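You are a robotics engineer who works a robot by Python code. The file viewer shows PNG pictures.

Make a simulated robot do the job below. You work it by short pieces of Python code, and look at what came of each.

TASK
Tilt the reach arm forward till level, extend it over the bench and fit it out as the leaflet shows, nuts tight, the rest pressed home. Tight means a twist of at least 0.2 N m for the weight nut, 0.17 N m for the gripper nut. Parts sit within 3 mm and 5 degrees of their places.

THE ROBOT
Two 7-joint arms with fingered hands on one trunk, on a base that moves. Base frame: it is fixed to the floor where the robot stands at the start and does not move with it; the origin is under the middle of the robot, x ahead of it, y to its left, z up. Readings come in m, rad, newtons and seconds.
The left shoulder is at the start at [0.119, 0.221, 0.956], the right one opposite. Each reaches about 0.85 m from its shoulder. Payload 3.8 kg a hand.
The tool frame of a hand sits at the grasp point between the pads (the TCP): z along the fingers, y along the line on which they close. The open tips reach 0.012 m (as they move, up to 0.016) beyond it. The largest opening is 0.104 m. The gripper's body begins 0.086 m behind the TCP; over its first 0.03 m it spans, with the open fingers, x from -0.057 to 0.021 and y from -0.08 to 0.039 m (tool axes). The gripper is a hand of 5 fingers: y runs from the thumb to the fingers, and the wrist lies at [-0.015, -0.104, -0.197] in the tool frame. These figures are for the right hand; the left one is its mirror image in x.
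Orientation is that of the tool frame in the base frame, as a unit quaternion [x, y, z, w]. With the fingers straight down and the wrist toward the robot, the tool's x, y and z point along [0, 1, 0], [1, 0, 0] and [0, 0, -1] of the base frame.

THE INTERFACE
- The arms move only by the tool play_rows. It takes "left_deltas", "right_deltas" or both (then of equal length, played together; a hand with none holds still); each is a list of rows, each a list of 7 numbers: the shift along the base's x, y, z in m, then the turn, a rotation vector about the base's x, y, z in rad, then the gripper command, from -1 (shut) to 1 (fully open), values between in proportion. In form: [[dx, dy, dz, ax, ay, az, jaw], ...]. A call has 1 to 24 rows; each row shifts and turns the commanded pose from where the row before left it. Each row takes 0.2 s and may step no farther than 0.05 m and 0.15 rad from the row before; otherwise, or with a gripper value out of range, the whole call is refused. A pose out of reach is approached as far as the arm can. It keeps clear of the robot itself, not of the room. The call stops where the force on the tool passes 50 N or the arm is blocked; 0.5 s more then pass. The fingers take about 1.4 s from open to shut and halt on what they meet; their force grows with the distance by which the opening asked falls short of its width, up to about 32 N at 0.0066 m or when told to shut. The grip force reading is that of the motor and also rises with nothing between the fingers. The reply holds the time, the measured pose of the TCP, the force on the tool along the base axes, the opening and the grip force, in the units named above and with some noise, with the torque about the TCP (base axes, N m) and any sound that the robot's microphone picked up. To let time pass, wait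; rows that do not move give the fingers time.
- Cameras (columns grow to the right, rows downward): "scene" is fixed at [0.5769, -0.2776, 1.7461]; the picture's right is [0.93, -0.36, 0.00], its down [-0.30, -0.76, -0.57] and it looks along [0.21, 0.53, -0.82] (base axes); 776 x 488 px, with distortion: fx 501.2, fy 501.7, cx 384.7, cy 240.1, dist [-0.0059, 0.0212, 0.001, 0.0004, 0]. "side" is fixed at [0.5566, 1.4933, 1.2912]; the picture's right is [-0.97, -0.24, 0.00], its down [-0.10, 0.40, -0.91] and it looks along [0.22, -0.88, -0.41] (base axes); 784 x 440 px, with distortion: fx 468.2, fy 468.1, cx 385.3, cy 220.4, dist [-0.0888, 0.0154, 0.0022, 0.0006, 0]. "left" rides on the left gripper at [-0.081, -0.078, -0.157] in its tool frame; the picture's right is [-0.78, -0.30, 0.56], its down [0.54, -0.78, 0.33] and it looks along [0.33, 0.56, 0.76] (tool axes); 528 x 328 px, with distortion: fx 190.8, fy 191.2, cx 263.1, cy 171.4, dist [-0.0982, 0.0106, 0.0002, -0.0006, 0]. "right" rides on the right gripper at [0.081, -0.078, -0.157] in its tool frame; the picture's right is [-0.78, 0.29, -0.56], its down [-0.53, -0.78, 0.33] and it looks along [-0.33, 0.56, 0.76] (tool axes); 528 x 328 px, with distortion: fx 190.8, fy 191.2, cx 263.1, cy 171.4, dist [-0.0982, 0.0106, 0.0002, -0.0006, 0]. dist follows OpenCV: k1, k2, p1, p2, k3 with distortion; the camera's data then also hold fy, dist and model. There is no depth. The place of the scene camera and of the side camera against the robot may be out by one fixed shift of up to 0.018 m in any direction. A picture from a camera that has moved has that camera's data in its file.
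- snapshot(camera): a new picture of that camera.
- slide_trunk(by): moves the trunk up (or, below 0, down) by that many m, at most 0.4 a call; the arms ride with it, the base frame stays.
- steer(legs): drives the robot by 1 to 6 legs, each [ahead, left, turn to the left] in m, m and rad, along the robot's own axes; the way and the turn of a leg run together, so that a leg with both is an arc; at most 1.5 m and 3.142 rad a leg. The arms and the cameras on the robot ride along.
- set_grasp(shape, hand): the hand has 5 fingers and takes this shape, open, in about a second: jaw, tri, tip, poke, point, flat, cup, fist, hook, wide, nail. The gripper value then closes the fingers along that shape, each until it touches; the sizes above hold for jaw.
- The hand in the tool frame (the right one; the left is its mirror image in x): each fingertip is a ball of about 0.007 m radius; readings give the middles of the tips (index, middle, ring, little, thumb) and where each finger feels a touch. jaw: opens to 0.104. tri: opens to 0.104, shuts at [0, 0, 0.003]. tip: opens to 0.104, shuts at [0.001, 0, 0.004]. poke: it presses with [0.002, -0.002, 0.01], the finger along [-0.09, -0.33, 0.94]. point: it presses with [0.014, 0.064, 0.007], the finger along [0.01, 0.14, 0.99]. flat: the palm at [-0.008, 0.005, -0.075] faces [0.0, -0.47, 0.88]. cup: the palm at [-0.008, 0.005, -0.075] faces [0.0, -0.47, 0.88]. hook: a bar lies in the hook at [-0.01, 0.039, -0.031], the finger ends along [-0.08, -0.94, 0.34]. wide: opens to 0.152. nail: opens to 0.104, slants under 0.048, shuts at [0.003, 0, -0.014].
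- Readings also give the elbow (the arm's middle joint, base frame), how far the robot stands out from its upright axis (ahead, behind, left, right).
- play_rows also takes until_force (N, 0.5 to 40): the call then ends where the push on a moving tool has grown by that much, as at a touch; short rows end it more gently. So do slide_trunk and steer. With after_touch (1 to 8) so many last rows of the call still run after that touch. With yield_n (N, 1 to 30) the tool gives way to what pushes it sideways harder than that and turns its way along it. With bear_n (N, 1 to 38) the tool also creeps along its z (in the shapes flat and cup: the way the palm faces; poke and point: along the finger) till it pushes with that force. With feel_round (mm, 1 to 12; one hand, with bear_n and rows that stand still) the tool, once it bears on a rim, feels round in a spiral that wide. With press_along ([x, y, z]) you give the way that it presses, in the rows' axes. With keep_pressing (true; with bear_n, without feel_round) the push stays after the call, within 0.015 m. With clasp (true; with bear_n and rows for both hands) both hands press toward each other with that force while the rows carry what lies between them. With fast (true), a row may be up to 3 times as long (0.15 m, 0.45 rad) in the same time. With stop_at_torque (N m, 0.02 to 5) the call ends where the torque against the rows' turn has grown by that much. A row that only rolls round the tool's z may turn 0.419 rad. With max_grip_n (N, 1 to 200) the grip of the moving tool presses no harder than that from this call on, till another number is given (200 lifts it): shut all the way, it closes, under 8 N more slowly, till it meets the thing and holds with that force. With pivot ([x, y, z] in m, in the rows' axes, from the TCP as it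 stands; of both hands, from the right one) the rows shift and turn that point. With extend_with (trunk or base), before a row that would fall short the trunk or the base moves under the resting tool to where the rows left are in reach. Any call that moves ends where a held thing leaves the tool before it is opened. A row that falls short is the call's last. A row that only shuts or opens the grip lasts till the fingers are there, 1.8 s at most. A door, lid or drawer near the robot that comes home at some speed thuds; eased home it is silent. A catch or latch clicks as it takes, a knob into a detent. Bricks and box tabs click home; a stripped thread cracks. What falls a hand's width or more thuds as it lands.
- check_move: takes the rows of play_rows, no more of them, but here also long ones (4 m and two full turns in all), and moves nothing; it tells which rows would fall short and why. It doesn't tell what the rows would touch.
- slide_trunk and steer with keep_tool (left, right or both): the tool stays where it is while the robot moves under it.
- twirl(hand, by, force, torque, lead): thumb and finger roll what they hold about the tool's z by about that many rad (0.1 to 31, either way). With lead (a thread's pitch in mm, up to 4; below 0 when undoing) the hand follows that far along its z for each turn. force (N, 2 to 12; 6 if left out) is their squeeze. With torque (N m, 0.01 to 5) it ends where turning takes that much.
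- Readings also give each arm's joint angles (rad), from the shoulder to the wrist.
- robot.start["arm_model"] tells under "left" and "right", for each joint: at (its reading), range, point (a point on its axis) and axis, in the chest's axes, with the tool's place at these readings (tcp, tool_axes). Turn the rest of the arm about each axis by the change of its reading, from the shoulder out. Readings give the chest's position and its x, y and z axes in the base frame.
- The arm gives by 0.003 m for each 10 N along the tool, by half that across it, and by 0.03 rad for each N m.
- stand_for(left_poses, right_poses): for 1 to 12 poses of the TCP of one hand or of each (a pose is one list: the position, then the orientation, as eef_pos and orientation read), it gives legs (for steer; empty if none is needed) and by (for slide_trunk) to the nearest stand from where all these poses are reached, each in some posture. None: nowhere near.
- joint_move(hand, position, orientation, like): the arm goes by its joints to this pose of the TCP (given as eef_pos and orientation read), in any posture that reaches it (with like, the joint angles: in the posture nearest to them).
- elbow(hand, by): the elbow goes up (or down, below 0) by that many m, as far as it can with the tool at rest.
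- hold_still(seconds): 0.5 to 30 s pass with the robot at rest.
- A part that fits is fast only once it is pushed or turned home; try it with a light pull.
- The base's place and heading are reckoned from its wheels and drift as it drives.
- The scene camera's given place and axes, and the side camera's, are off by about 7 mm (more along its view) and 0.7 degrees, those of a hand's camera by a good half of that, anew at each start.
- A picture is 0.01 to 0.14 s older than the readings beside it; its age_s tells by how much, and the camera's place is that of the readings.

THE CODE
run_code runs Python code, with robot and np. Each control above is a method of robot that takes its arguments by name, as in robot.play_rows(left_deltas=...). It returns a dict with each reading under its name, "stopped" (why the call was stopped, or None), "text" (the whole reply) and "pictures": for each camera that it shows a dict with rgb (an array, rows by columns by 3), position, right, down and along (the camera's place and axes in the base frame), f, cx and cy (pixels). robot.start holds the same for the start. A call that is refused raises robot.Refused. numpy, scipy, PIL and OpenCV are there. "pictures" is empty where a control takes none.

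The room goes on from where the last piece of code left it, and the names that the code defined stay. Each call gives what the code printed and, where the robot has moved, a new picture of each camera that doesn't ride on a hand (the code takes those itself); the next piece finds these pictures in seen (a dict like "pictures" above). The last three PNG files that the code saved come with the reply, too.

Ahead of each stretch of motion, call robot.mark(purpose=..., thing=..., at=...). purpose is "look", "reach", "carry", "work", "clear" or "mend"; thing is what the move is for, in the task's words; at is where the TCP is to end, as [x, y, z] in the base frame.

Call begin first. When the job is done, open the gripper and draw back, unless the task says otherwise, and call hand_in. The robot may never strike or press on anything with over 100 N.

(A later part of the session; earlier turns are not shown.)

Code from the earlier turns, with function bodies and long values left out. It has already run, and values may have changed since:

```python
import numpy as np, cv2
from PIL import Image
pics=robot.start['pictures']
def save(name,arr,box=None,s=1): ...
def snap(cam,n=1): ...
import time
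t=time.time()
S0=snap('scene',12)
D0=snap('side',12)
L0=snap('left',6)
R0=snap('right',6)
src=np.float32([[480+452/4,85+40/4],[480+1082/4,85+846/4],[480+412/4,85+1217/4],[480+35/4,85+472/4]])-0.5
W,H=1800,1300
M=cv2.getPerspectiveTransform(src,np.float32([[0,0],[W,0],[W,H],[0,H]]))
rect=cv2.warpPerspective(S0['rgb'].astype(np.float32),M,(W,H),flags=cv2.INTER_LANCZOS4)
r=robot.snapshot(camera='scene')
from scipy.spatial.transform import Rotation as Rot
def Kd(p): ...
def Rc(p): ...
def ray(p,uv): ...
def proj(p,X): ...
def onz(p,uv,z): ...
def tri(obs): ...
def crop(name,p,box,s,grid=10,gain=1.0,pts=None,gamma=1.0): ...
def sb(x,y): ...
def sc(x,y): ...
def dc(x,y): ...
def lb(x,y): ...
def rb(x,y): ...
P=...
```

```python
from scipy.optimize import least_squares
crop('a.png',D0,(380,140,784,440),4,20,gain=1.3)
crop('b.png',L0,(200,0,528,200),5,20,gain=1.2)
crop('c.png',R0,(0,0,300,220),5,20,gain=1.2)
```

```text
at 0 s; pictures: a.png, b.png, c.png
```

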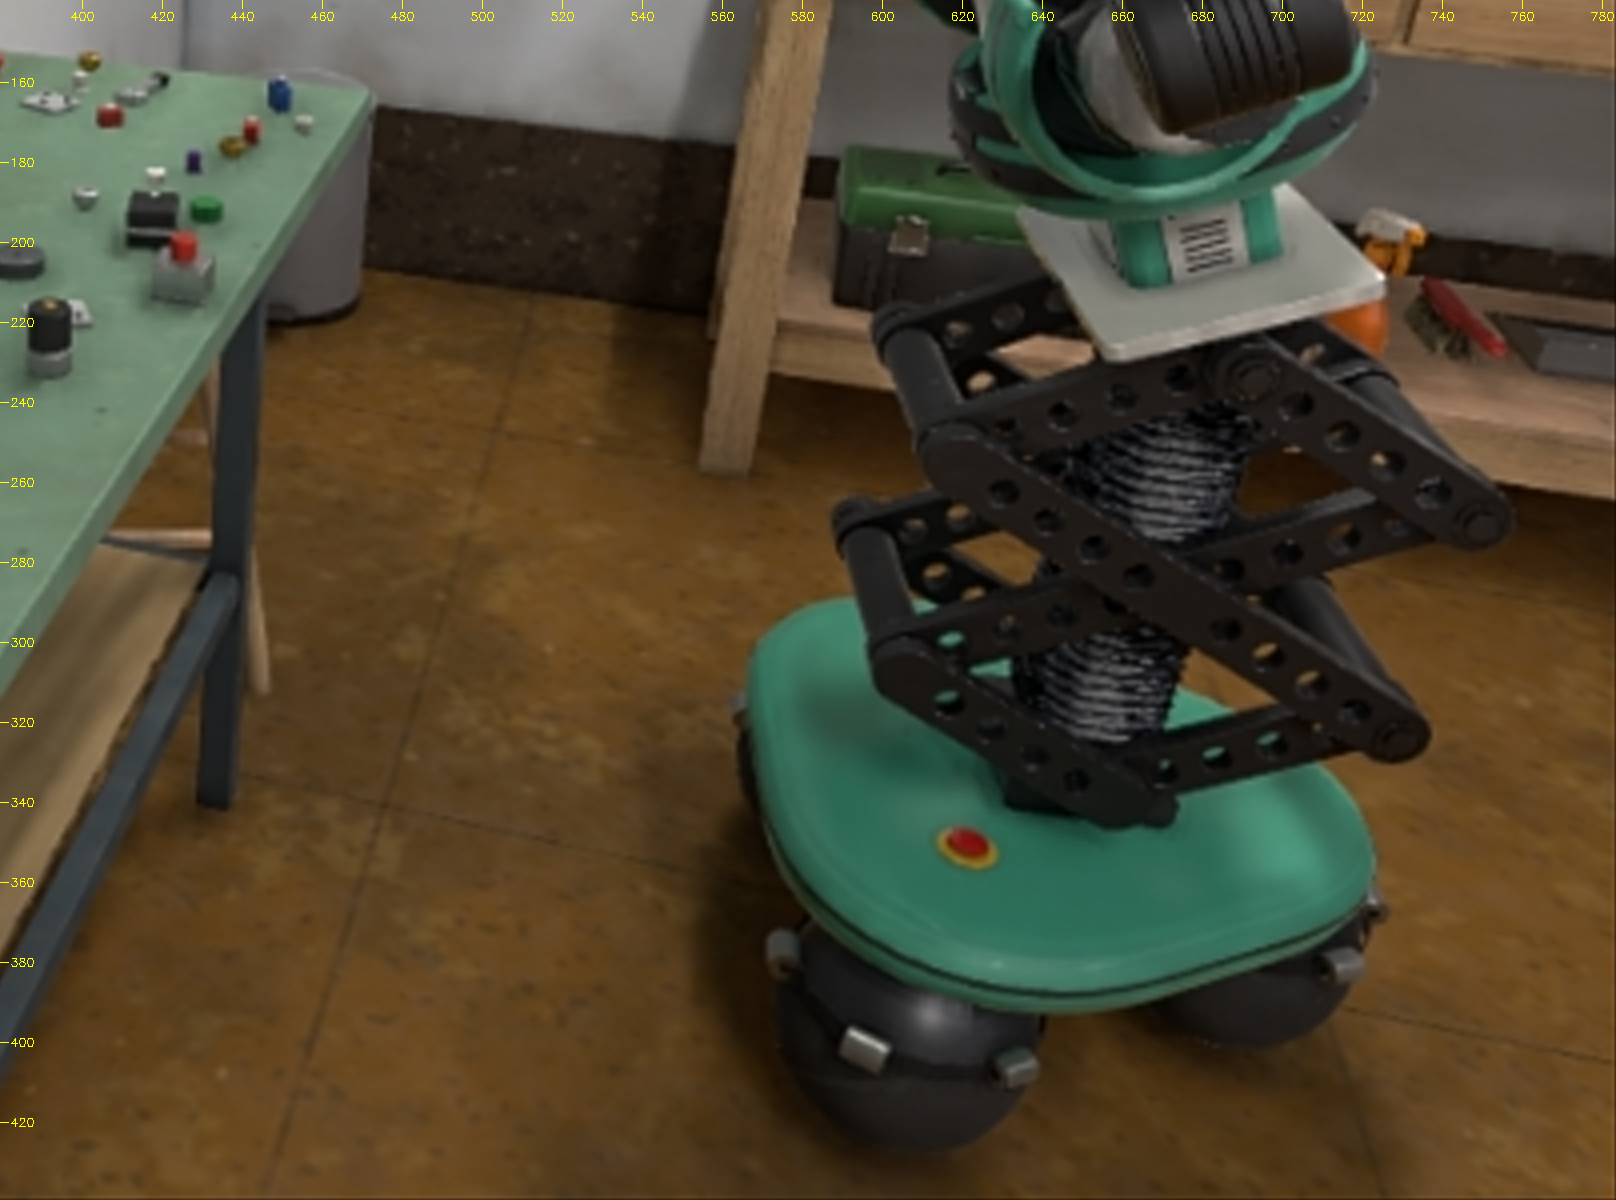

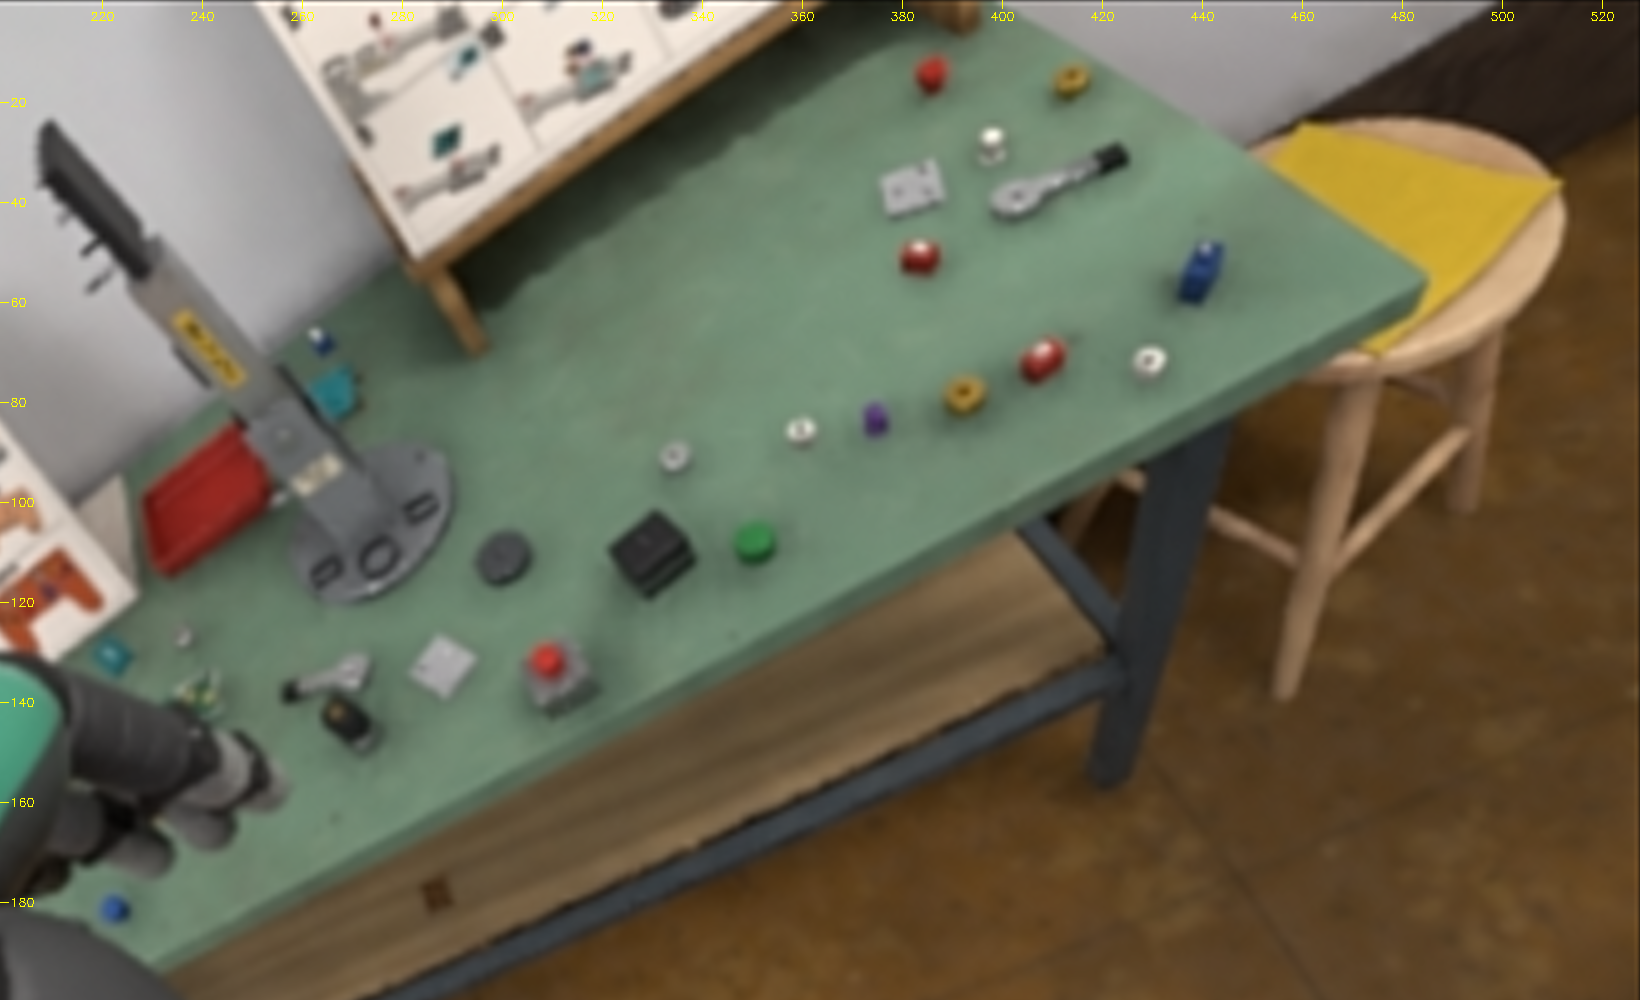

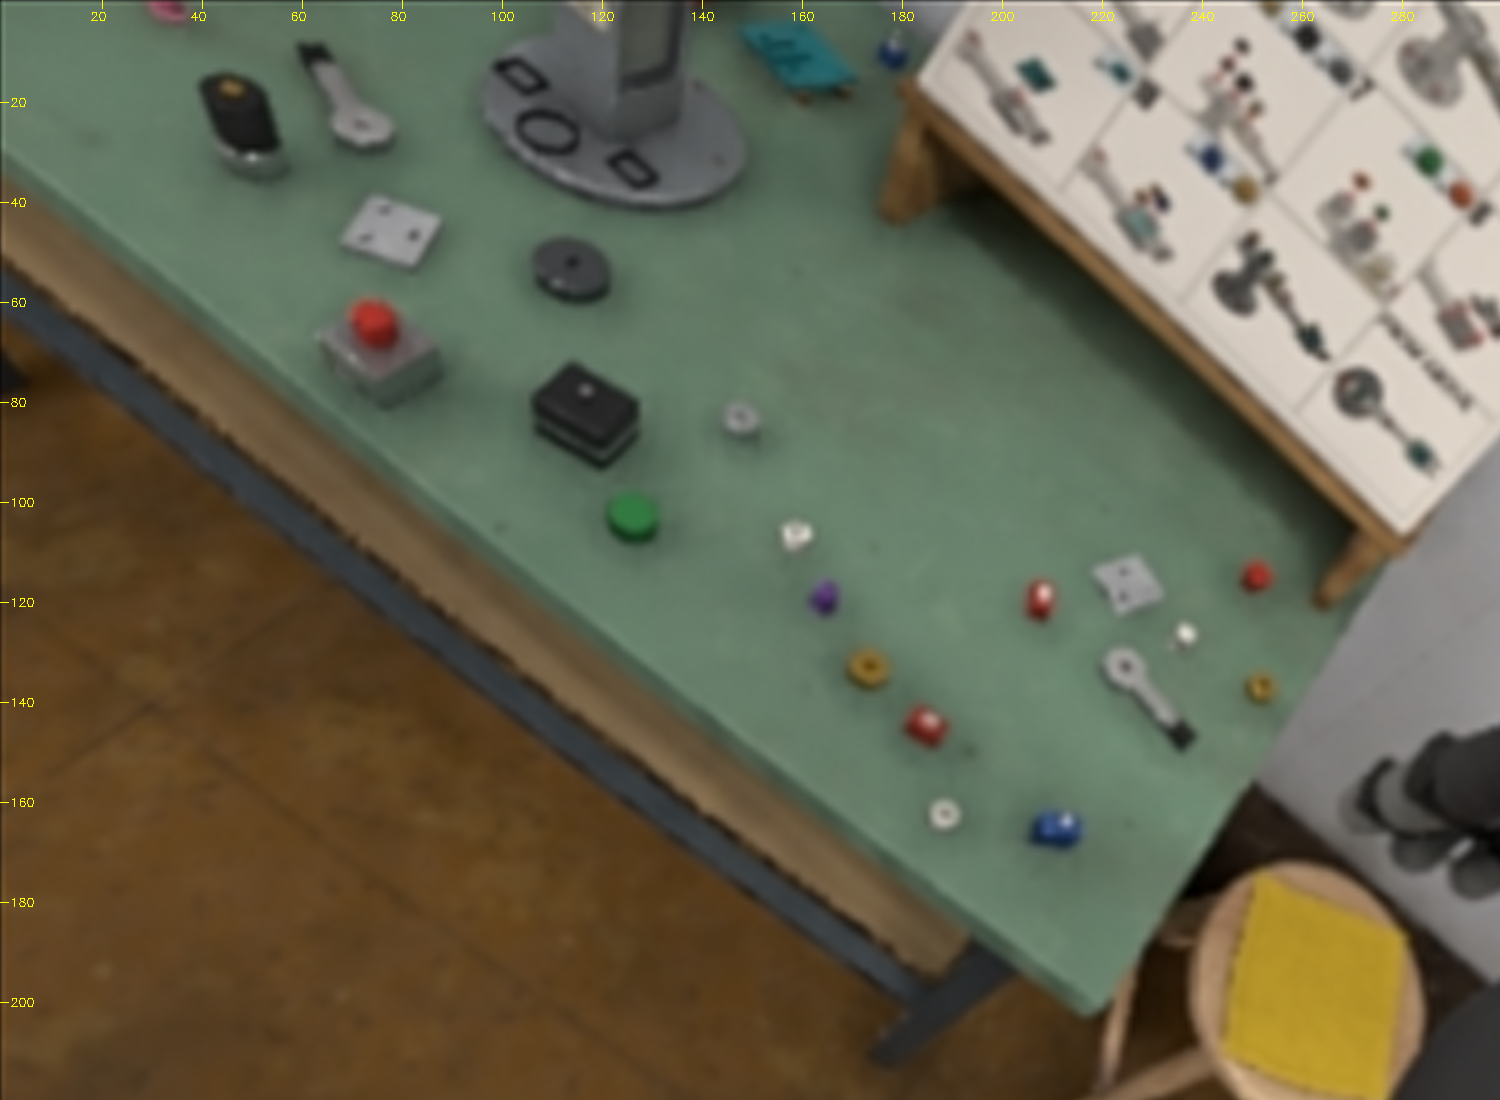

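```python
l2=lambda x,y:(200+x/5-0.5,y/5-0.5)
r2=lambda x,y:(x/5-0.5,y/5-0.5)
d2=lambda x,y:(380+x/4-0.5,140+y/4-0.5)
s3=lambda x,y:(260+x/8-0.5,y/8-0.5)
d3=lambda x,y:(x/4-0.5,280+y/4-0.5)
sa=lambda x,y:(480+x/4-0.5,85+y/4-0.5)
OB={
'weight1':dict(S=sb(442,859),D=dc(936,656),L=l2(504,552),R=r2(573,262)),
'weight2':dict(S=s3(387,918),D=d3(1416,61)),
'motor':dict(S=sb(214,625),D=dc(970,705),L=l2(337,710),R=r2(232,89)),
'green':dict(S=sc(162,266),D=dc(1126,604),L=l2(755,539),R=r2(632,513)),
'orange':dict(S=s3(341,533),D=d3(1138,334)),
'gearbox':dict(S=s3(508,336),D=d3(815,389)),
'pin':dict(S=sc(1038,704),D=dc(911,457),L=l2(933,70),R=r2(1257,575)),
'brass2':dict(S=sc(902,891),D=dc(1010,457),L=l2(1072,78),R=r2(1262,686)),
'brass1':dict(S=sc(288,552),D=d2(232,143),L=l2(965,392),R=r2(869,665)),
'ring':dict(S=sb(515,694),D=dc(806,681),L=l2(379,556),R=r2(548,131)),
'sock1':dict(S=sb(529,618),D=dc(749,703),L=l2(327,573),R=r2(521,76)),
'sock2':dict(S=sb(585,755),D=dc(805,653),L=l2(421,508),R=r2(632,170)),
'stepper':dict(S=sc(186,119),L=l2(645,541),R=r2(586,390)),
'greynut':dict(S=sc(356,193),L=l2(675,454),R=r2(741,416)),
'spacer1':dict(S=sc(326,355),L=l2(801,429),R=r2(796,532),D=d2(156,171)),
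'spacer2':dict(S=sc(245,783),L=l2(1150,360),R=r2(945,813),D=d2(304,120)),
'red1':dict(S=sc(308,657),L=l2(1045,350),R=r2(930,720)),
'red2':dict(S=sc(597,568),L=l2(919,249),R=r2(1044,593)),
'servo':dict(S=sc(371,884),L=l2(1207,248),R=r2(1067,821),D=d2(281,79)),
'finger2':dict(S=sc(661,733),L=l2(1016,198),R=r2(1125,665),D=d2(132,94)),
'finger1':dict(S=sb(334,656),D=dc(887,738),R=r2(363,123)),
'teal':dict(S=sb(921,611),D=dc(531,643),R=r2(797,55)),
'corner':dict(S=(382.5,478),L=l2(1428,277),R=r2(1095,1005),D=d2(370,88)),
'leafBL':dict(S=sa(35,472),L=l2(418,257),R=r2(919,77)),
'leafBR':dict(S=sa(412,1217),R=r2(1403,533),D=dc(899,349)),
'leafTL':dict(S=sa(452,40),D=dc(477,93)),
'leafTR':dict(S=sa(1082,846),D=dc(741,45),R=rb(696,727)),
'plateTL':dict(S=sb(604,108),D=dc(767,152)),
'plateTR':dict(S=sb(768,86),D=dc(662,150)),
'gp1':dict(S=s3(816,326),D=d3(589,313)),
'gp2':dict(S=s3(789,191),D=d3(375,463)),
'bluecap':dict(S=sb(64,338),D=dc(859,950),L=l2(113,907)),
'gleaf':dict(S=s3(1030,294),D=d3(400,310)),
}
CAM0=dict(S=S0,D=D0,L=L0,R=R0)
def adj(p,d):
    q=dict(p); R=Rot.from_rotvec(d[3:]).as_matrix()@Rc(p)
    q['position']=np.array(p['position'])+d[:3]; q['right'],q['down'],q['along']=R.T; return q
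names=list(OB)
X0=np.array([tri([(CAM0[c],u) for c,u in OB[n].items()])[0] for n in names])
def res(x):
    sh=x[24:27]
    cams={c:adj(CAM0[c],x[6*i:6*i+6]+(np.r_[sh,0,0,0] if c in 'SD' else 0)) for i,c in enumerate('SDLR')}
    X=x[27:].reshape(-1,3); r=[]
    for n,Xn in zip(names,X):
        for c,u in OB[n].items(): r+=list((proj(cams[c],Xn)-u)/0.3)
    for i,c in enumerate('SDLR'):
        k=1 if c in 'SD' else 0.55
        r+=list(x[6*i:6*i+3]/(0.005*k))+list(x[6*i+3:6*i+6]/(0.008*k))
    r+=list(sh/0.008)
    res.cams=cams
    return np.array(r)
s=least_squares(res,np.r_[np.zeros(27),X0.ravel()],loss='soft_l1',x_scale=0.01)
res(s.x); CA=res.cams
print(s.x[:24].reshape(4,6),s.x[24:27])
W0={}
for n,Xn in zip(names,s.x[27:].reshape(-1,3)):
    W0[n]=Xn; print(n,Xn,{c:tuple(np.round(proj(CA[c],Xn)-u,1).tolist()) for c,u in OB[n].items()})
for uv in [(260.5,0),(293,130),(336,300),(382.5,478)]: print(onz(CA['S'],uv,W0['corner'][2]))
print('leg',onz(CA['D'],d2(232,808),0),onz(CA['L'],l2(1110,792),0))
print('ball',onz(CA['D'],d2(910,1020),0.1),onz(CA['D'],d2(770,945),0.16),onz(CA['D'],d2(730,705),0.16))
print('rail',tri([(CA['D'],d2(228,585)),(CA['L'],l2(1120,668))]))
```

```text
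[[-0.0004 -0.002  -0.0045 -0.0098 -0.0127 -0.0155]
 [ 0.0004  0.0004  0.0014  0.0068 -0.0019  0.0029]
 [ 0.0007  0.0006 -0.002  -0.0056  0.0004  0.0096]
 [-0.0007 -0.0001  0.0038  0.0026  0.0029 -0.0013]] [-0.0002 -0.0043 -0.0064]
weight1 [0.8519 0.3358 0.7891] {'S': (0.1, 0.1), 'D': (-0.1, -0.5), 'L': (-0.3, 0.3), 'R': (-0.1, 0.3)}
weight2 [0.7963 0.7852 0.7896] {'S': (-0.1, 0.0), 'D': (-0.1, -0.0)}
motor [0.7931 0.4828 0.8211] {'S': (0.0, -0.0), 'D': (-0.0, -0.1), 'L': (0.2, 0.2), 'R': (0.0, -0.1)}
green [0.739  0.2081 0.7876] {'S': (-0.0, 0.0), 'D': (0.2, 0.2), 'L': (-0.0, -0.1), 'R': (0.1, -0.1)}
orange [0.8425 0.9923 0.7919] {'S': (-0.0, 0.0), 'D': (-0.0, -0.0)}
gearbox [0.9339 1.0652 0.8078] {'S': (0.2, -0.1), 'D': (0.1, 0.0)}
pin [ 0.984  -0.0972  0.7934] {'S': (-0.0, 0.0), 'D': (0.2, 0.3), 'L': (-0.1, -0.0), 'R': (0.5, -0.2)}
brass2 [ 0.9013 -0.1382  0.7883] {'S': (-0.0, 0.1), 'D': (0.1, -0.0), 'L': (-0.1, 0.1), 'R': (0.2, -0.1)}
brass1 [0.7403 0.0678 0.7885] {'S': (0.1, 0.2), 'D': (0.1, -0.2), 'L': (-0.1, 0.1), 'R': (-0.1, -0.1)}
ring [0.921  0.4115 0.7938] {'S': (0.1, -0.1), 'D': (0.0, -0.0), 'L': (0.2, 0.2), 'R': (0.0, -0.0)}
sock1 [0.9463 0.4535 0.7932] {'S': (-0.1, 0.1), 'D': (-0.1, 0.1), 'L': (0.1, -0.3), 'R': (-0.1, -0.1)}
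sock2 [0.9368 0.3653 0.7931] {'S': (-0.2, -0.0), 'D': (-0.1, 0.1), 'L': (0.3, -0.1), 'R': (0.2, -0.2)}
stepper [0.7707 0.2607 0.8089] {'S': (0.1, 0.1), 'L': (-0.2, -0.4), 'R': (-0.3, 0.2)}
greynut [0.8299 0.2091 0.7907] {'S': (0.0, -0.0), 'L': (0.2, 0.1), 'R': (-0.0, -0.1)}
spacer1 [0.7884 0.1438 0.7867] {'S': (0.0, -0.1), 'L': (0.2, 0.2), 'R': (0.1, -0.3), 'D': (0.1, 0.1)}
spacer2 [ 0.6906 -0.0101  0.7855] {'S': (-0.0, 0.1), 'L': (-0.0, -0.1), 'R': (-0.0, -0.2), 'D': (0.1, 0.1)}
red1 [0.7301 0.024  0.7928] {'S': (-0.1, 0.1), 'L': (-0.1, -0.0), 'R': (0.1, -0.1)}
red2 [0.8509 0.0154 0.7922] {'S': (0.0, 0.0), 'L': (0.0, 0.0), 'R': (-0.0, -0.0)}
servo [ 0.7174 -0.0667  0.8034] {'S': (0.1, 0.2), 'L': (-0.1, 0.1), 'R': (-0.1, -0.3), 'D': (0.2, -0.2)}
finger2 [ 0.8465 -0.0511  0.7842] {'S': (-0.0, -0.0), 'L': (0.0, -0.1), 'R': (-0.1, 0.3), 'D': (-0.3, -0.1)}
finger1 [0.8495 0.4706 0.7874] {'S': (0.0, -0.0), 'D': (-0.1, -0.1), 'R': (-0.1, 0.2)}
teal [1.1313 0.3879 0.7918] {'S': (-0.2, 0.0), 'D': (-0.1, -0.1), 'R': (0.1, 0.1)}
corner [ 0.6461 -0.141   0.7718] {'S': (-0.0, -0.8), 'L': (0.3, -0.0), 'R': (1.8, 0.2), 'D': (-0.2, 1.4)}
leafBL [1.0565 0.2638 0.8863] {'S': (0.0, 0.0), 'L': (-0.4, -0.4), 'R': (-0.2, 0.3)}
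leafBR [ 1.0118 -0.1564  0.8802] {'S': (0.0, -0.0), 'R': (-0.2, 0.4), 'D': (-0.2, -0.4)}
leafTL [1.2056 0.2471 1.1474] {'S': (0.0, -0.1), 'D': (0.1, 0.1)}
leafTR [ 1.1595 -0.1731  1.1456] {'S': (-0.0, -0.1), 'D': (0.0, 0.0), 'R': (0.1, 0.2)}
plateTL [0.938  0.4068 1.1343] {'S': (-0.2, 0.3), 'D': (-1.0, -0.3)}
plateTR [1.0044 0.4003 1.1318] {'S': (0.1, -0.2), 'D': (0.3, 0.2)}
gp1 [1.0525 1.0438 0.7974] {'S': (0.1, -0.1), 'D': (0.1, 0.0)}
gp2 [1.0742 1.1328 0.7979] {'S': (0.1, -0.1), 'D': (0.1, 0.0)}
bluecap [0.7919 0.727  0.7944] {'S': (0.1, -0.1), 'D': (0.1, 0.0), 'L': (0.0, -0.0)}
gleaf [1.1451 1.0509 0.7831] {'S': (-0.3, 0.5), 'D': (-0.2, -0.1)}
[0.8196 1.423  0.7718]
[0.744  0.7593 0.7718]
[0.6837 0.2202 0.7718]
[ 0.6456 -0.1422  0.7718]
leg [ 0.7273 -0.0828  0.    ] [ 0.7267 -0.0964  0.    ]
ball [0.1096 0.1881 0.1   ] [0.236  0.1885 0.16  ] [ 0.2407 -0.1575  0.16  ]
rail (array([ 0.747 , -0.0926,  0.2698]), [array([-0.4, -0.3]), array([0.2, 0.4])])
at 0 s; pictures: none, as the robot has not moved
```

```python
AM=robot.start['arm_model']
def rv(v): return cv2.Rodrigues(np.array(v,float))[0]
def fk(hand,q,cp,cR):
    m=AM[hand]; R=np.eye(3); t=np.zeros(3); pts=[]; axs=[]
    for i in range(7):
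        a=np.array(m['axis'][i]);a=a/np.linalg.norm(a); p=np.array(m['point'][i])
        pts.append(R@p+t); axs.append(R@a)
        Ri=rv(a*(q[i]-m['at'][i])); t=t+R@(p-Ri@p); R=R@Ri
    tcp=R@np.array(m['tcp'])+t; T=R@np.array(m['tool_axes']).T
    return cR@tcp+cp, cR@T, np.array(pts)@cR.T+cp, np.array(axs)@cR.T
def chest(r): 
    R=np.array(r['chest axes']).T; u,_,vt=np.linalg.svd(R); return np.array(r['chest position']),u@vt
cp,cR=chest(robot.start)
for h in ('left','right'):
    o=fk(h,robot.start[h+'_joint angles'],cp,cR); print(o[0],o[1],o[2])
def ik(hand,p,R,cp,cR,q0,it=100,pref=None):
    q=np.array(q0,float); rg=np.array(AM[hand]['range'])
    for k in range(it):
        t,T,pts,ax=fk(hand,q,cp,cR)
        e=np.r_[p-t,0.3*Rot.from_matrix(R@T.T).as_rotvec()]
        if np.linalg.norm(e)<1e-5: break
        J=np.vstack([np.cross(ax,t-pts).T,0.3*ax.T])
        w=np.ones(7)
        for _ in range(3):
            Jw=J*w; dq=w*(Jw.T@np.linalg.solve(Jw@Jw.T+1e-4*np.eye(6),e))
            bad=((q<=rg[:,0]+1e-6)&(dq<0))|((q>=rg[:,1]-1e-6)&(dq>0))
            if not bad.any(): break
            w[bad]=0
        q=np.clip(q+dq*min(1,0.3/max(1e-9,abs(dq).max())),rg[:,0],rg[:,1])
    return q,np.linalg.norm(e)
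TH=-0.108
def Rdown(yaw):  # tool y points along heading yaw, z down
    y=np.array([np.cos(yaw),np.sin(yaw),0]); z=np.array([0,0,-1.]); return np.c_[np.cross(y,z),y,z]
def quat(R): return Rot.from_matrix(R).as_quat().tolist()
F0=np.array([0.968,0.406,0]); Rb=rv([0,0,TH])
def b2w(u,v,z): return F0+Rb@np.array([u,v,z])
def w2b(p): return Rb.T@(np.array(p)-F0)
W0['pin']=tri([(CA['S'],sb(188,884)),(CA['D'],dc(1103,638)),(CA['L'],l2(547,658)),(CA['R'],r2(372,316))])[0]
for n in W0: print(n,w2b(W0[n]))
def pose(p,yaw): return list(map(float,p))+quat(Rdown(yaw))
r=robot.stand_for(left_poses=[pose(W0['gearbox'],TH+0.5),pose(W0['teal'],TH-0.3),pose(b2w(0,-0.08,0.97),TH)],right_poses=[pose(W0['brass2'],TH-0.3),pose(W0['spacer2'],TH),pose(b2w(0,-0.3,0.97),TH),pose(b2w(-0.04,0.04,0.8),TH+1.2)])
print(r)
```

```text
[0.4362 0.4086 1.138 ] [[ 0.0009  1.      0.0003]
 [ 1.     -0.0009  0.0015]
 [ 0.0015  0.0003 -1.    ]] [[0.1194 0.1511 0.9554]
 [0.1194 0.2201 0.9554]
 [0.1355 0.3039 0.9755]
 [0.186  0.4906 1.0477]
 [0.2364 0.4883 1.1443]
 [0.3317 0.4234 1.3352]
 [0.3648 0.4234 1.2913]]
[ 0.5249 -0.0947  1.1187] [[-0.0006  1.     -0.0005]
 [ 1.      0.0006  0.0024]
 [ 0.0024 -0.0005 -0.9999]] [[ 0.1193 -0.1531  0.9553]
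 [ 0.1193 -0.2221  0.9554]
 [ 0.1871 -0.2647  0.991 ]
 [ 0.3494 -0.3418  1.0929]
 [ 0.3878 -0.2777  1.1723]
 [ 0.4207 -0.1103  1.316 ]
 [ 0.4537 -0.1101  1.272 ]]
weight1 [-0.1078 -0.0823  0.7891]
weight2 [-0.2116  0.3585  0.7896]
motor [-0.1821  0.0575  0.8211]
green [-0.2063 -0.2214  0.7876]
orange [-0.188   0.5694  0.7919]
gearbox [-0.1049  0.6517  0.8078]
pin [-0.2273 -0.0832  0.8159]
brass2 [-0.0077 -0.5482  0.7883]
brass1 [-0.19   -0.3608  0.7885]
ring [-0.0473  0.0004  0.7938]
sock1 [-0.0267  0.0448  0.7932]
sock2 [-0.0266 -0.0438  0.7931]
stepper [-0.1805 -0.1657  0.8089]
greynut [-0.1161 -0.2107  0.7907]
spacer1 [-0.1503 -0.28    0.7867]
spacer2 [-0.231  -0.4435  0.7855]
red1 [-0.1953 -0.4054  0.7928]
red2 [-0.0743 -0.401   0.7922]
servo [-0.1982 -0.4969  0.8034]
finger2 [-0.0715 -0.4675  0.7842]
finger1 [-0.1248  0.0515  0.7874]
teal [ 0.1643 -0.0004  0.7918]
corner [-0.2611 -0.5785  0.7718]
leafBL [ 0.1033 -0.1318  0.8863]
leafBR [ 0.1042 -0.5544  0.8802]
leafTL [ 0.2534 -0.1324  1.1474]
leafTR [ 0.2528 -0.5551  1.1456]
plateTL [-0.0299 -0.0024  1.1343]
plateTR [ 0.0368 -0.0017  1.1318]
gp1 [0.0153 0.6432 0.7974]
gp2 [0.0273 0.734  0.7979]
bluecap [-0.2097  0.3002  0.7944]
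gleaf [0.1066 0.6602 0.7831]
{'stopped': None, 'text': 'legs: [[0.375, 0.45, 0.0], [0.0, 0.0, -0.262]]\nby: 0.0', 'legs': [[0.375, 0.45, 0.0], [0.0, 0.0, -0.262]], 'by': 0.0, 'pictures': {}}
at 0 s; pictures: scene, side
```

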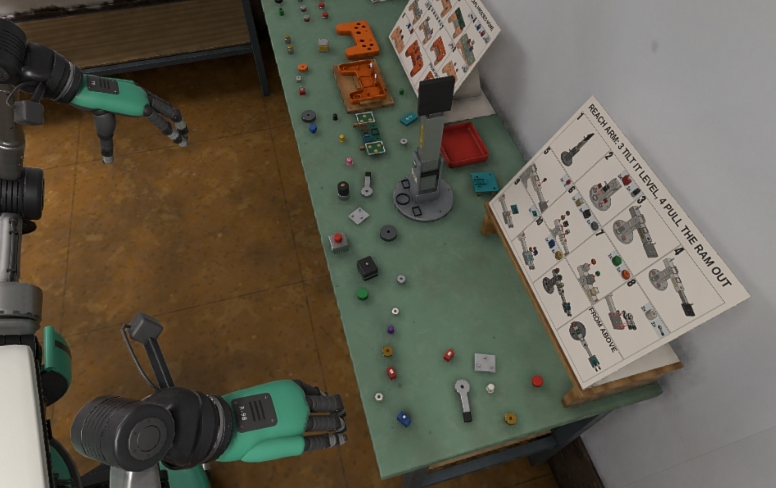

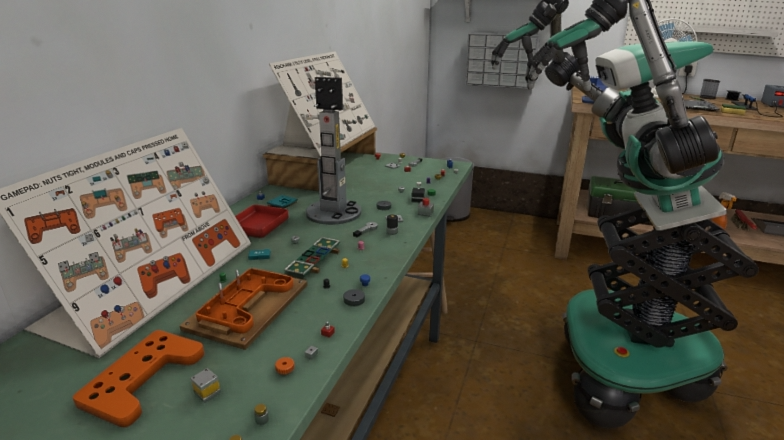

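```python
robot.mark(purpose="reach",thing="red switches for the reach arm's base",at=[0.525,-0.093,1.27])
r=robot.slide_trunk(by=0.15); print(r['text'])
LAST=r
```

```text
time_s: 2.4
left_eef_pos: [0.4387, 0.4102, 1.2859]
left_orientation: [0.707, 0.707, -0.001, 0.001]
left_wrist_force: [0.0, -0.1, 0.1]
left_ft_torque: [-0.03, 0.0, -0.02]
left_gripper_width: 0.1038
left_finger_force: 0.1
left_shape: jaw
left_fingertips: [[-0.006, 0.0576, 0.0033], [0.0112, 0.0588, 0.0039], [0.0285, 0.0599, 0.0006], [0.0436, 0.0569, -0.0194], [-0.0003, -0.0588, 0.0019]]
left_joint angles: [2.044, 1.159, -0.824, 1.525, 1.412, -2.005, 0.283]
left_elbow: [0.1758, 0.4796, 1.2003]
right_eef_pos: [0.5274, -0.093, 1.2662]
right_orientation: [0.707, 0.708, -0.002, -0.001]
right_wrist_force: [0.1, 0.6, 1.2]
right_ft_torque: [0.03, -0.02, 0.03]
right_gripper_width: 0.1039
right_finger_force: 0.1
right_shape: jaw
right_fingertips: [[0.0063, 0.058, 0.0034], [-0.0118, 0.0586, 0.0039], [-0.0281, 0.0595, -0.0003], [-0.0424, 0.0558, -0.0196], [0.0001, -0.059, 0.0022]]
right_joint angles: [2.189, 0.499, -1.199, 1.44, -1.768, 1.831, -2.258]
right_elbow: [0.2902, -0.3402, 1.2643]
trunk travel left (down, up): [-0.215, 0.242]
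robot x, y, heading: [-0.0031, -0.003, 0.002]
stands out: [0.603, 0.389, 0.548, 0.414]
chest position: [0.0142, 0.0005, 1.1416]
chest axes: [[0.9882, 0.0, -0.1531], [0.0, 1.0, -0.0002], [0.1531, 0.0002, 0.9882]]
at 2 s; pictures: scene, side
```

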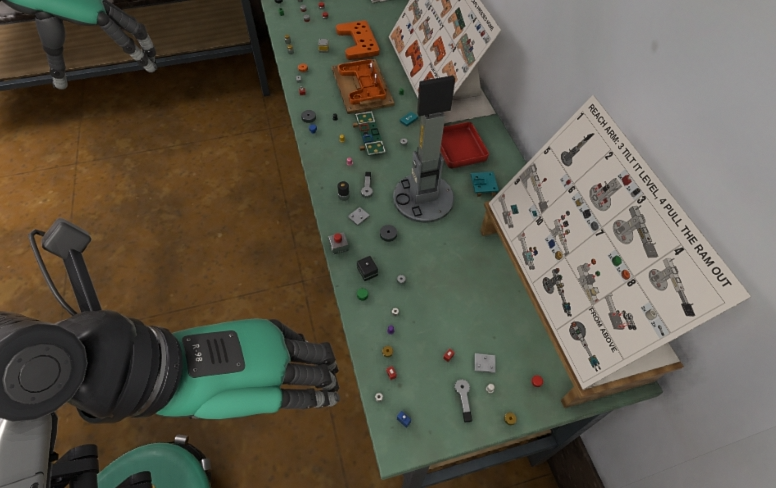

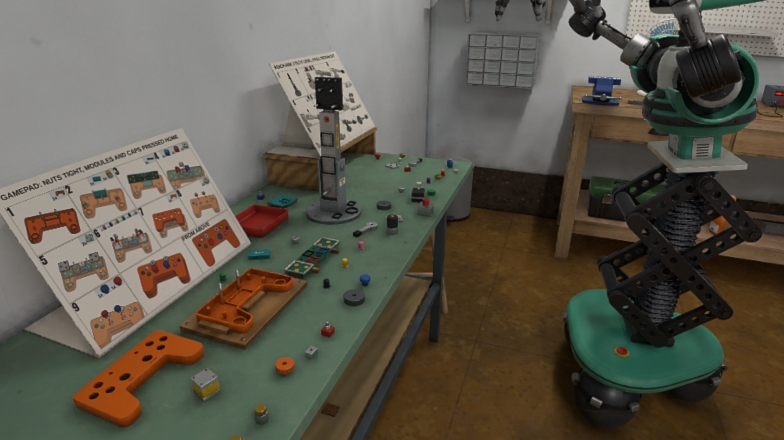

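```python
cp1,cR1=chest(LAST); 
def chest_at(u,v,dth=0):
    R=rv([0,0,TH+dth]); return b2w(u,v,0)+R@(cp1-np.array([-0.003,-0.003,0])),R@cR1
rng=np.random.default_rng(0)
def margin(hand,q):
    rg=np.array(AM[hand]['range']); return np.minimum(q-rg[:,0],rg[:,1]-q).min()
QN={'left':np.array([0.5,0.6,-0.5,1.5,0.8,-1.0,0.0]),'right':np.array([0.5,0.5,-0.5,1.5,-1.5,1.0,-2.0])}
def best(hand,p,R,cp,cR,n=12,sign=None):
    b=(-1,None)
    for i in range(n):
        q0=QN[hand]+rng.normal(size=7)*0.6
        rg=np.array(AM[hand]['range']); q0=np.clip(q0,rg[:,0],rg[:,1])
        q,e=ik(hand,p,R,cp,cR,q0,40)
        if e<1e-4 and np.sign(q[5])==np.sign(QN[hand][5]):
            m=margin(hand,q)
            if m>b[0]: b=(m,q)
    return b
tests=[('right','red1',(-0.195,-0.405,0.79),[-0.8,0,0.8]),('right','green',(-0.206,-0.221,0.785),[-0.8,0,0.8]),('right','brass2',(-0.008,-0.548,0.785),[-0.8,0,0.8]),
('right','sock1',(-0.027,0.045,0.80),[0,0.8,1.57]),('right','head',(0,-0.3,0.93),[-1.57,-0.8,0,0.8,1.57]),('right','teal',(0.164,0,0.79),[-0.8,0,0.8]),
('left','teal',(0.164,0,0.79),[-1.57,-0.8,0]),('left','gearbox',(-0.105,0.652,0.80),[0,0.8]),('left','red1',(-0.195,-0.405,0.79),[-1.57,-0.8]),('left','head',(0,-0.3,0.93),[-1.57,-0.8,0]),('left','motor',(-0.182,0.058,0.81),[-1.57,-0.8,0])]
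for su,sv in [(-0.56,0.0),(-0.52,0.0)]:
    c,cr=chest_at(su,sv); print(su,sv)
    for h,n,p,ys in tests:
        print('  ',h,n,[(y,round(float(best(h,b2w(*p),Rdown(TH+y),c,cr,8)[0]),2)) for y in ys])
L1=snap('left',4);R1=snap('right',4)
save('a.png',np.vstack([L1['rgb'],R1['rgb']]),None,2)
```

```text
-0.56 0.0
   right red1 [(-0.8, 0.17), (0, 0.27), (0.8, -1.0)]
   right green [(-0.8, 0.03), (0, -1.0), (0.8, 0.08)]
   right brass2 [(-0.8, 0.52), (0, -1.0), (0.8, -1.0)]
   right sock1 [(0, 0.26), (0.8, 0.42), (1.57, 0.37)]
   right head [(-1.57, 0.18), (-0.8, 0.43), (0, 0.51), (0.8, 0.37), (1.57, 0.23)]
   right teal [(-0.8, -1.0), (0, 0.31), (0.8, -1.0)]
   left teal [(-1.57, -1.0), (-0.8, -1.0), (0, 0.26)]
   left gearbox [(0, 1.07), (0.8, 0.97)]
   left red1 [(-1.57, -1.0), (-0.8, -1.0)]
   left head [(-1.57, -1.0), (-0.8, -1.0), (0, -1.0)]
   left motor [(-1.57, 0.43), (-0.8, 0.18), (0, 0.16)]
-0.52 0.0
   right red1 [(-0.8, 0.06), (0, 0.18), (0.8, -1.0)]
   right green [(-0.8, -1.0), (0, -1.0), (0.8, 0.05)]
   right brass2 [(-0.8, 0.55), (0, -1.0), (0.8, -1.0)]
   right sock1 [(0, 0.17), (0.8, 0.45), (1.57, -1.0)]
   right head [(-1.57, 0.18), (-0.8, 0.32), (0, 0.46), (0.8, 0.0), (1.57, 0.36)]
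   right teal [(-0.8, -1.0), (0, 0.51), (0.8, 0.25)]
   left teal [(-1.57, -1.0), (-0.8, 0.51), (0, 0.49)]
   left gearbox [(0, 0.85), (0.8, 0.87)]
   left red1 [(-1.57, -1.0), (-0.8, -1.0)]
   left head [(-1.57, -1.0), (-0.8, -1.0), (0, -1.0)]
   left motor [(-1.57, 0.29), (-0.8, 0.06), (0, 0.06)]
at 2 s; pictures: a.png
```

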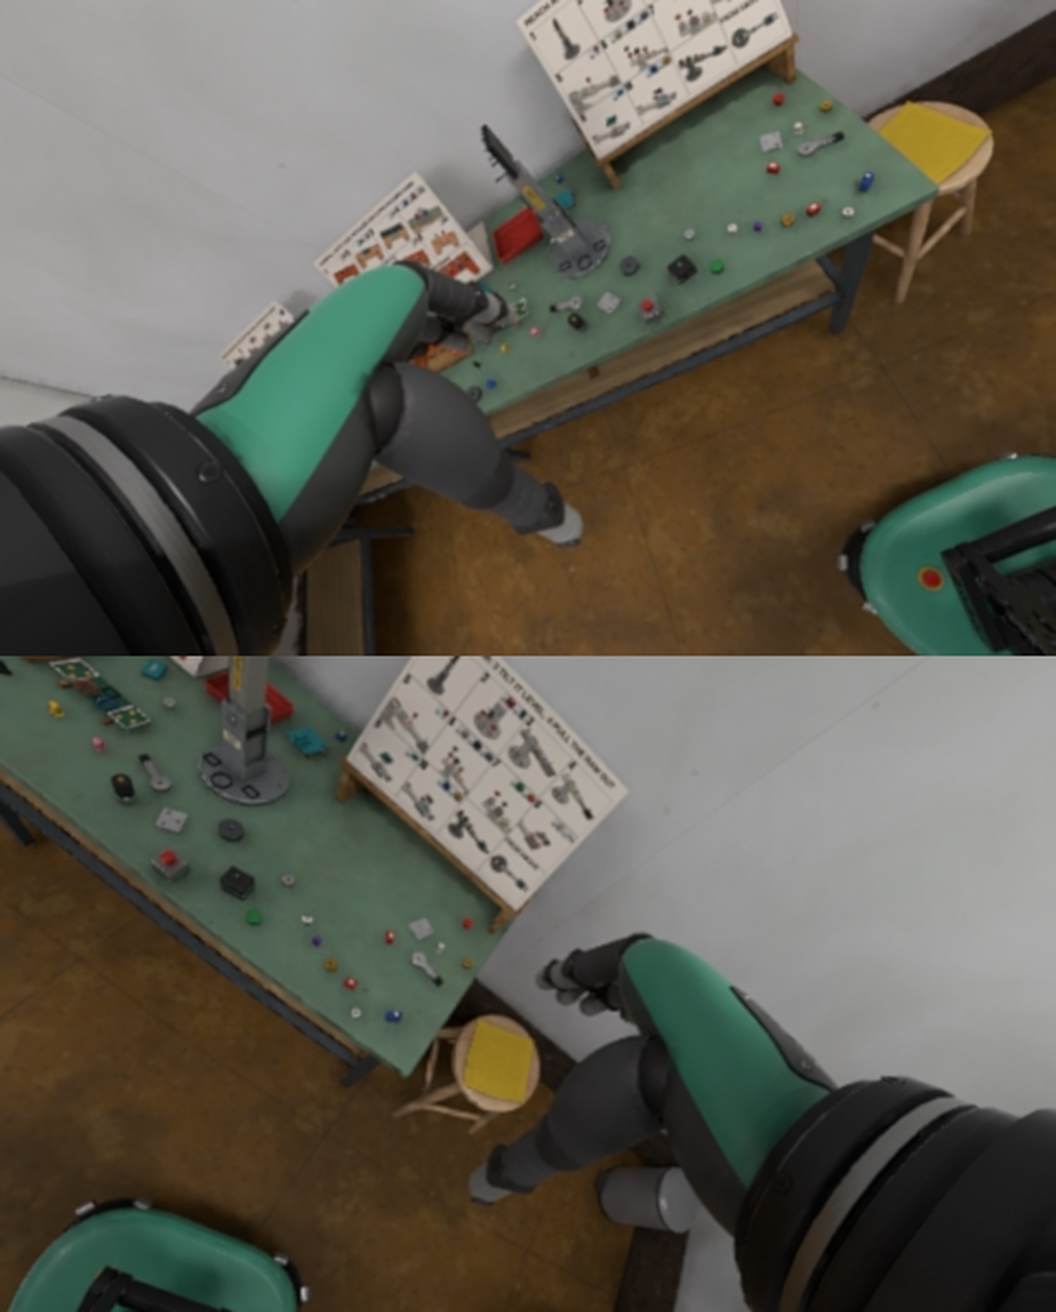

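```python
def unit(v): v=np.array(v,float); return v/np.linalg.norm(v)
def wrap(a): return (a+np.pi)%(2*np.pi)-np.pi
def sp1(w,u,v):
    u=u-w*(w@u); v=v-w*(w@v); return np.arctan2(w@np.cross(u,v),u@v)
def decomp(R,w1,w2,w3):
    u=w3; v=R@w3; d=w1@w2
    al=(d*(w2@u)-w1@v)/(d*d-1); be=(d*(w1@v)-w2@u)/(d*d-1); cr=np.cross(w1,w2)
    g2=(1-al*al-be*be-2*al*be*d)/(cr@cr)
    if g2<0: return []
    out=[]
    for g in (np.sqrt(g2),-np.sqrt(g2)):
        z=al*w1+be*w2+g*cr; t2=sp1(w2,u,z); t1=sp1(w1,z,v)
        R3=(rv(w1*t1)@rv(w2*t2)).T@R; t3=cv2.Rodrigues(R3)[0].ravel()@w3
        out.append(np.array([t1,t2,t3]))
    return out
def allik(hand,p,R,cp,cR,n=48):
    m=AM[hand]; A=[unit(a) for a in m['axis']]; Pn=np.array(m['point']); at=np.array(m['at']); rg=np.array(m['range']); mid=rg.mean(1)
    T0=np.array(m['tool_axes']).T; u_,_,vt=np.linalg.svd(T0); T0=u_@vt
    Rt=cR.T@R@T0.T; Wt=cR.T@(p-cp)+Rt@(Pn[5]-np.array(m['tcp'])); S=Pn[1]; d=np.linalg.norm(Wt-S)
    q4=np.linspace(0.0349,2.513,60); ds=np.array([np.linalg.norm(Pn[3]+rv(A[3]*(q-at[3]))@(Pn[5]-Pn[3])-S) for q in q4]); i0=ds.argmax()
    if d>ds.max() or d<ds[-1]: return []
    q4=np.interp(-d,-ds[i0:],q4[i0:]); R4=rv(A[3]*(q4-at[3])); W1=Pn[3]+R4@(Pn[5]-Pn[3])-S
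    a,b=unit(W1),unit(Wt-S); c=np.cross(a,b); Ra=rv(unit(c)*np.arctan2(np.linalg.norm(c),a@b))
    out=[]
    for psi in np.linspace(-np.pi,np.pi,n,endpoint=False):
        R3=rv(b*psi)@Ra
        for s1 in decomp(R3,A[0],A[1],A[2]):
            qa=wrap(at[:3]+s1-mid[:3])+mid[:3]
            if (qa<rg[:3,0]).any() or (qa>rg[:3,1]).any(): continue
            for s2 in decomp((R3@R4).T@Rt,A[4],A[5],A[6]):
                q=np.r_[qa,q4,wrap(at[4:]+s2)]
                mg=margin(hand,q)
                if mg>0: out.append((mg,q,cR@(S+R3@(Pn[3]-S))+cp))
    return out
def bestik(hand,p,R,c,cr,sg=None):
    o=[x for x in allik(hand,p,R,c,cr) if sg is None or np.sign(x[1][5])==sg]
    return max(o,key=lambda x:x[0]) if o else (-1,None,None)
for su,sv in [(-0.58,0.0),(-0.55,0.0)]:
    c,cr=chest_at(su,sv); print(su,sv)
    for h,n,p,ys in tests:
        print('  ',h,n,[(y,[round(float(bestik(h,b2w(*p),Rdown(TH+y),c,cr,sg)[0]),2) for sg in (1,-1)]) for y in ys])
for y in (-1.57,-0.8,0,0.8,1.57):
    for sg in (1,-1):
        o=bestik('right',b2w(0,-0.3,0.93),Rdown(TH+y),c,cr,sg); print(y,o[1],None if o[2] is None else w2b(o[2]))
```

```text
-0.58 0.0
   right red1 [(-0.8, [0.22, 0.22]), (0, [0.32, 0.32]), (0.8, [0.61, 0.61])]
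   right green [(-0.8, [0.13, 0.13]), (0, [0.05, 0.05]), (0.8, [0.22, 0.22])]
   right brass2 [(-0.8, [0.67, 1.08]), (0, [0.53, 1.07]), (0.8, [-1.0, -1.0])]
   right sock1 [(0, [0.58, 0.69]), (0.8, [0.45, 0.84]), (1.57, [0.72, 0.72])]
   right head [(-1.57, [0.31, 0.31]), (-0.8, [0.57, 0.57]), (0, [0.63, 0.7]), (0.8, [0.48, 1.0]), (1.57, [0.61, 0.54])]
   right teal [(-0.8, [-1.0, -1.0]), (0, [-1.0, -1.0]), (0.8, [-1.0, -1.0])]
   left teal [(-1.57, [-1.0, -1.0]), (-0.8, [-1.0, -1.0]), (0, [-1.0, -1.0])]
   left gearbox [(0, [0.65, 1.06]), (0.8, [0.71, 1.11])]
   left red1 [(-1.57, [-1.0, -1.0]), (-0.8, [-1.0, -1.0])]
   left head [(-1.57, [-1.0, -1.0]), (-0.8, [-1.0, -1.0]), (0, [-1.0, -1.0])]
   left motor [(-1.57, [0.51, 0.51]), (-0.8, [0.25, 0.25]), (0, [0.21, 0.21])]
-0.55 0.0
   right red1 [(-0.8, [0.14, 0.14]), (0, [0.24, 0.24]), (0.8, [0.53, 0.53])]
   right green [(-0.8, [0.04, 0.04]), (0, [-1.0, -1.0]), (0.8, [0.13, 0.13])]
   right brass2 [(-0.8, [0.63, 1.07]), (0, [0.52, 1.22]), (0.8, [0.51, 0.51])]
   right sock1 [(0, [0.53, 0.7]), (0.8, [0.58, 0.85]), (1.57, [0.72, 0.8])]
   right head [(-1.57, [0.33, 0.33]), (-0.8, [0.51, 0.51]), (0, [0.58, 0.58]), (0.8, [0.46, 0.85]), (1.57, [0.65, 0.6])]
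   right teal [(-0.8, [-1.0, -1.0]), (0, [0.4, 0.4]), (0.8, [-1.0, -1.0])]
   left teal [(-1.57, [-1.0, -1.0]), (-0.8, [-1.0, -1.0]), (0, [0.37, 0.37])]
   left gearbox [(0, [0.79, 1.05]), (0.8, [0.81, 0.97])]
   left red1 [(-1.57, [-1.0, -1.0]), (-0.8, [-1.0, -1.0])]
   left head [(-1.57, [-1.0, -1.0]), (-0.8, [-1.0, -1.0]), (0, [-1.0, -1.0])]
   left motor [(-1.57, [0.39, 0.39]), (-0.8, [0.15, 0.15]), (0, [0.13, 0.13])]
-1.57 [ 2.1849  0.6725 -2.2342  1.5798 -1.6679  1.6763 -0.7917] [-0.2679 -0.3813  1.2274]
-1.57 [ 2.1849  0.6725 -2.2342  1.5798  1.4736 -1.6763  2.3499] [-0.2679 -0.3813  1.2274]
-0.8 [ 1.964   1.0431 -1.8776  1.8965 -2.1341  1.5013 -1.445 ] [-0.325  -0.4557  1.1678]
-0.8 [ 1.964   1.0431 -1.8776  1.8965  1.0073 -1.5014  1.6967] [-0.325  -0.4557  1.1678]
0 [ 1.7791  1.2859 -1.657   1.936  -2.0045  1.0376 -2.3638] [-0.3833 -0.4896  1.1393]
0 [ 1.7791  1.2859 -1.657   1.936   1.1369 -1.0376  0.7779] [-0.3833 -0.4896  1.1393]
0.8 [-0.6029  2.1101  0.471   1.6583 -0.7392  0.6612  2.3926] [-0.3636 -0.4613  1.2351]
0.8 [ 1.6782  1.2567 -1.539   1.6583  1.842  -0.9726 -0.4887] [-0.3754 -0.4863  1.1312]
1.57 [ 1.8894  0.9878 -1.8551  1.224  -0.7897  1.3561  1.6811] [-0.3103 -0.4458  1.1579]
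1.57 [ 1.7461  1.0014 -1.6306  1.224   2.2328 -1.4094 -1.4127] [-0.3113 -0.4477  1.138 ]
at 2 s; pictures: none, as the robot has not moved
```

```python
S1=snap('scene',12);D1=snap('side',12)
Sa=dict(CA['S']);Sa['rgb']=(S0['rgb']+S1['rgb'])/2
Da=dict(CA['D']);Da['rgb']=(D0['rgb']+D1['rgb'])/2
def head(p,a,b,z):
    d=w2b(onz(p,b,z))-w2b(onz(p,a,z)); return np.round(np.degrees(np.arctan2(d[1],d[0])),1),np.round(np.linalg.norm(d),4)
print('red1',head(Sa,sc(316,680),sc(299,636),0.79),'red2',head(Sa,sc(585,595),sc(609,548),0.79))
crop('a.png',Da,(295,60,375,230),9,10,gain=1.4)
crop('b.png',Sa,(385,130,465,230),12,10,gain=1.5)
rect=cv2.warpPerspective(Sa['rgb'].astype(np.float32),M,(W,H),flags=cv2.INTER_LANCZOS4)
sh=rect+1.2*(rect-cv2.GaussianBlur(rect,(0,0),6))
save('c.png',np.clip(sh*1.2,0,255),(880,500,1800,1300),1.8)
```

```text
red1 (np.float64(94.4), np.float64(0.0187)) red2 (np.float64(44.9), np.float64(0.0225))
at 2 s; pictures: a.png, b.png, c.png
```

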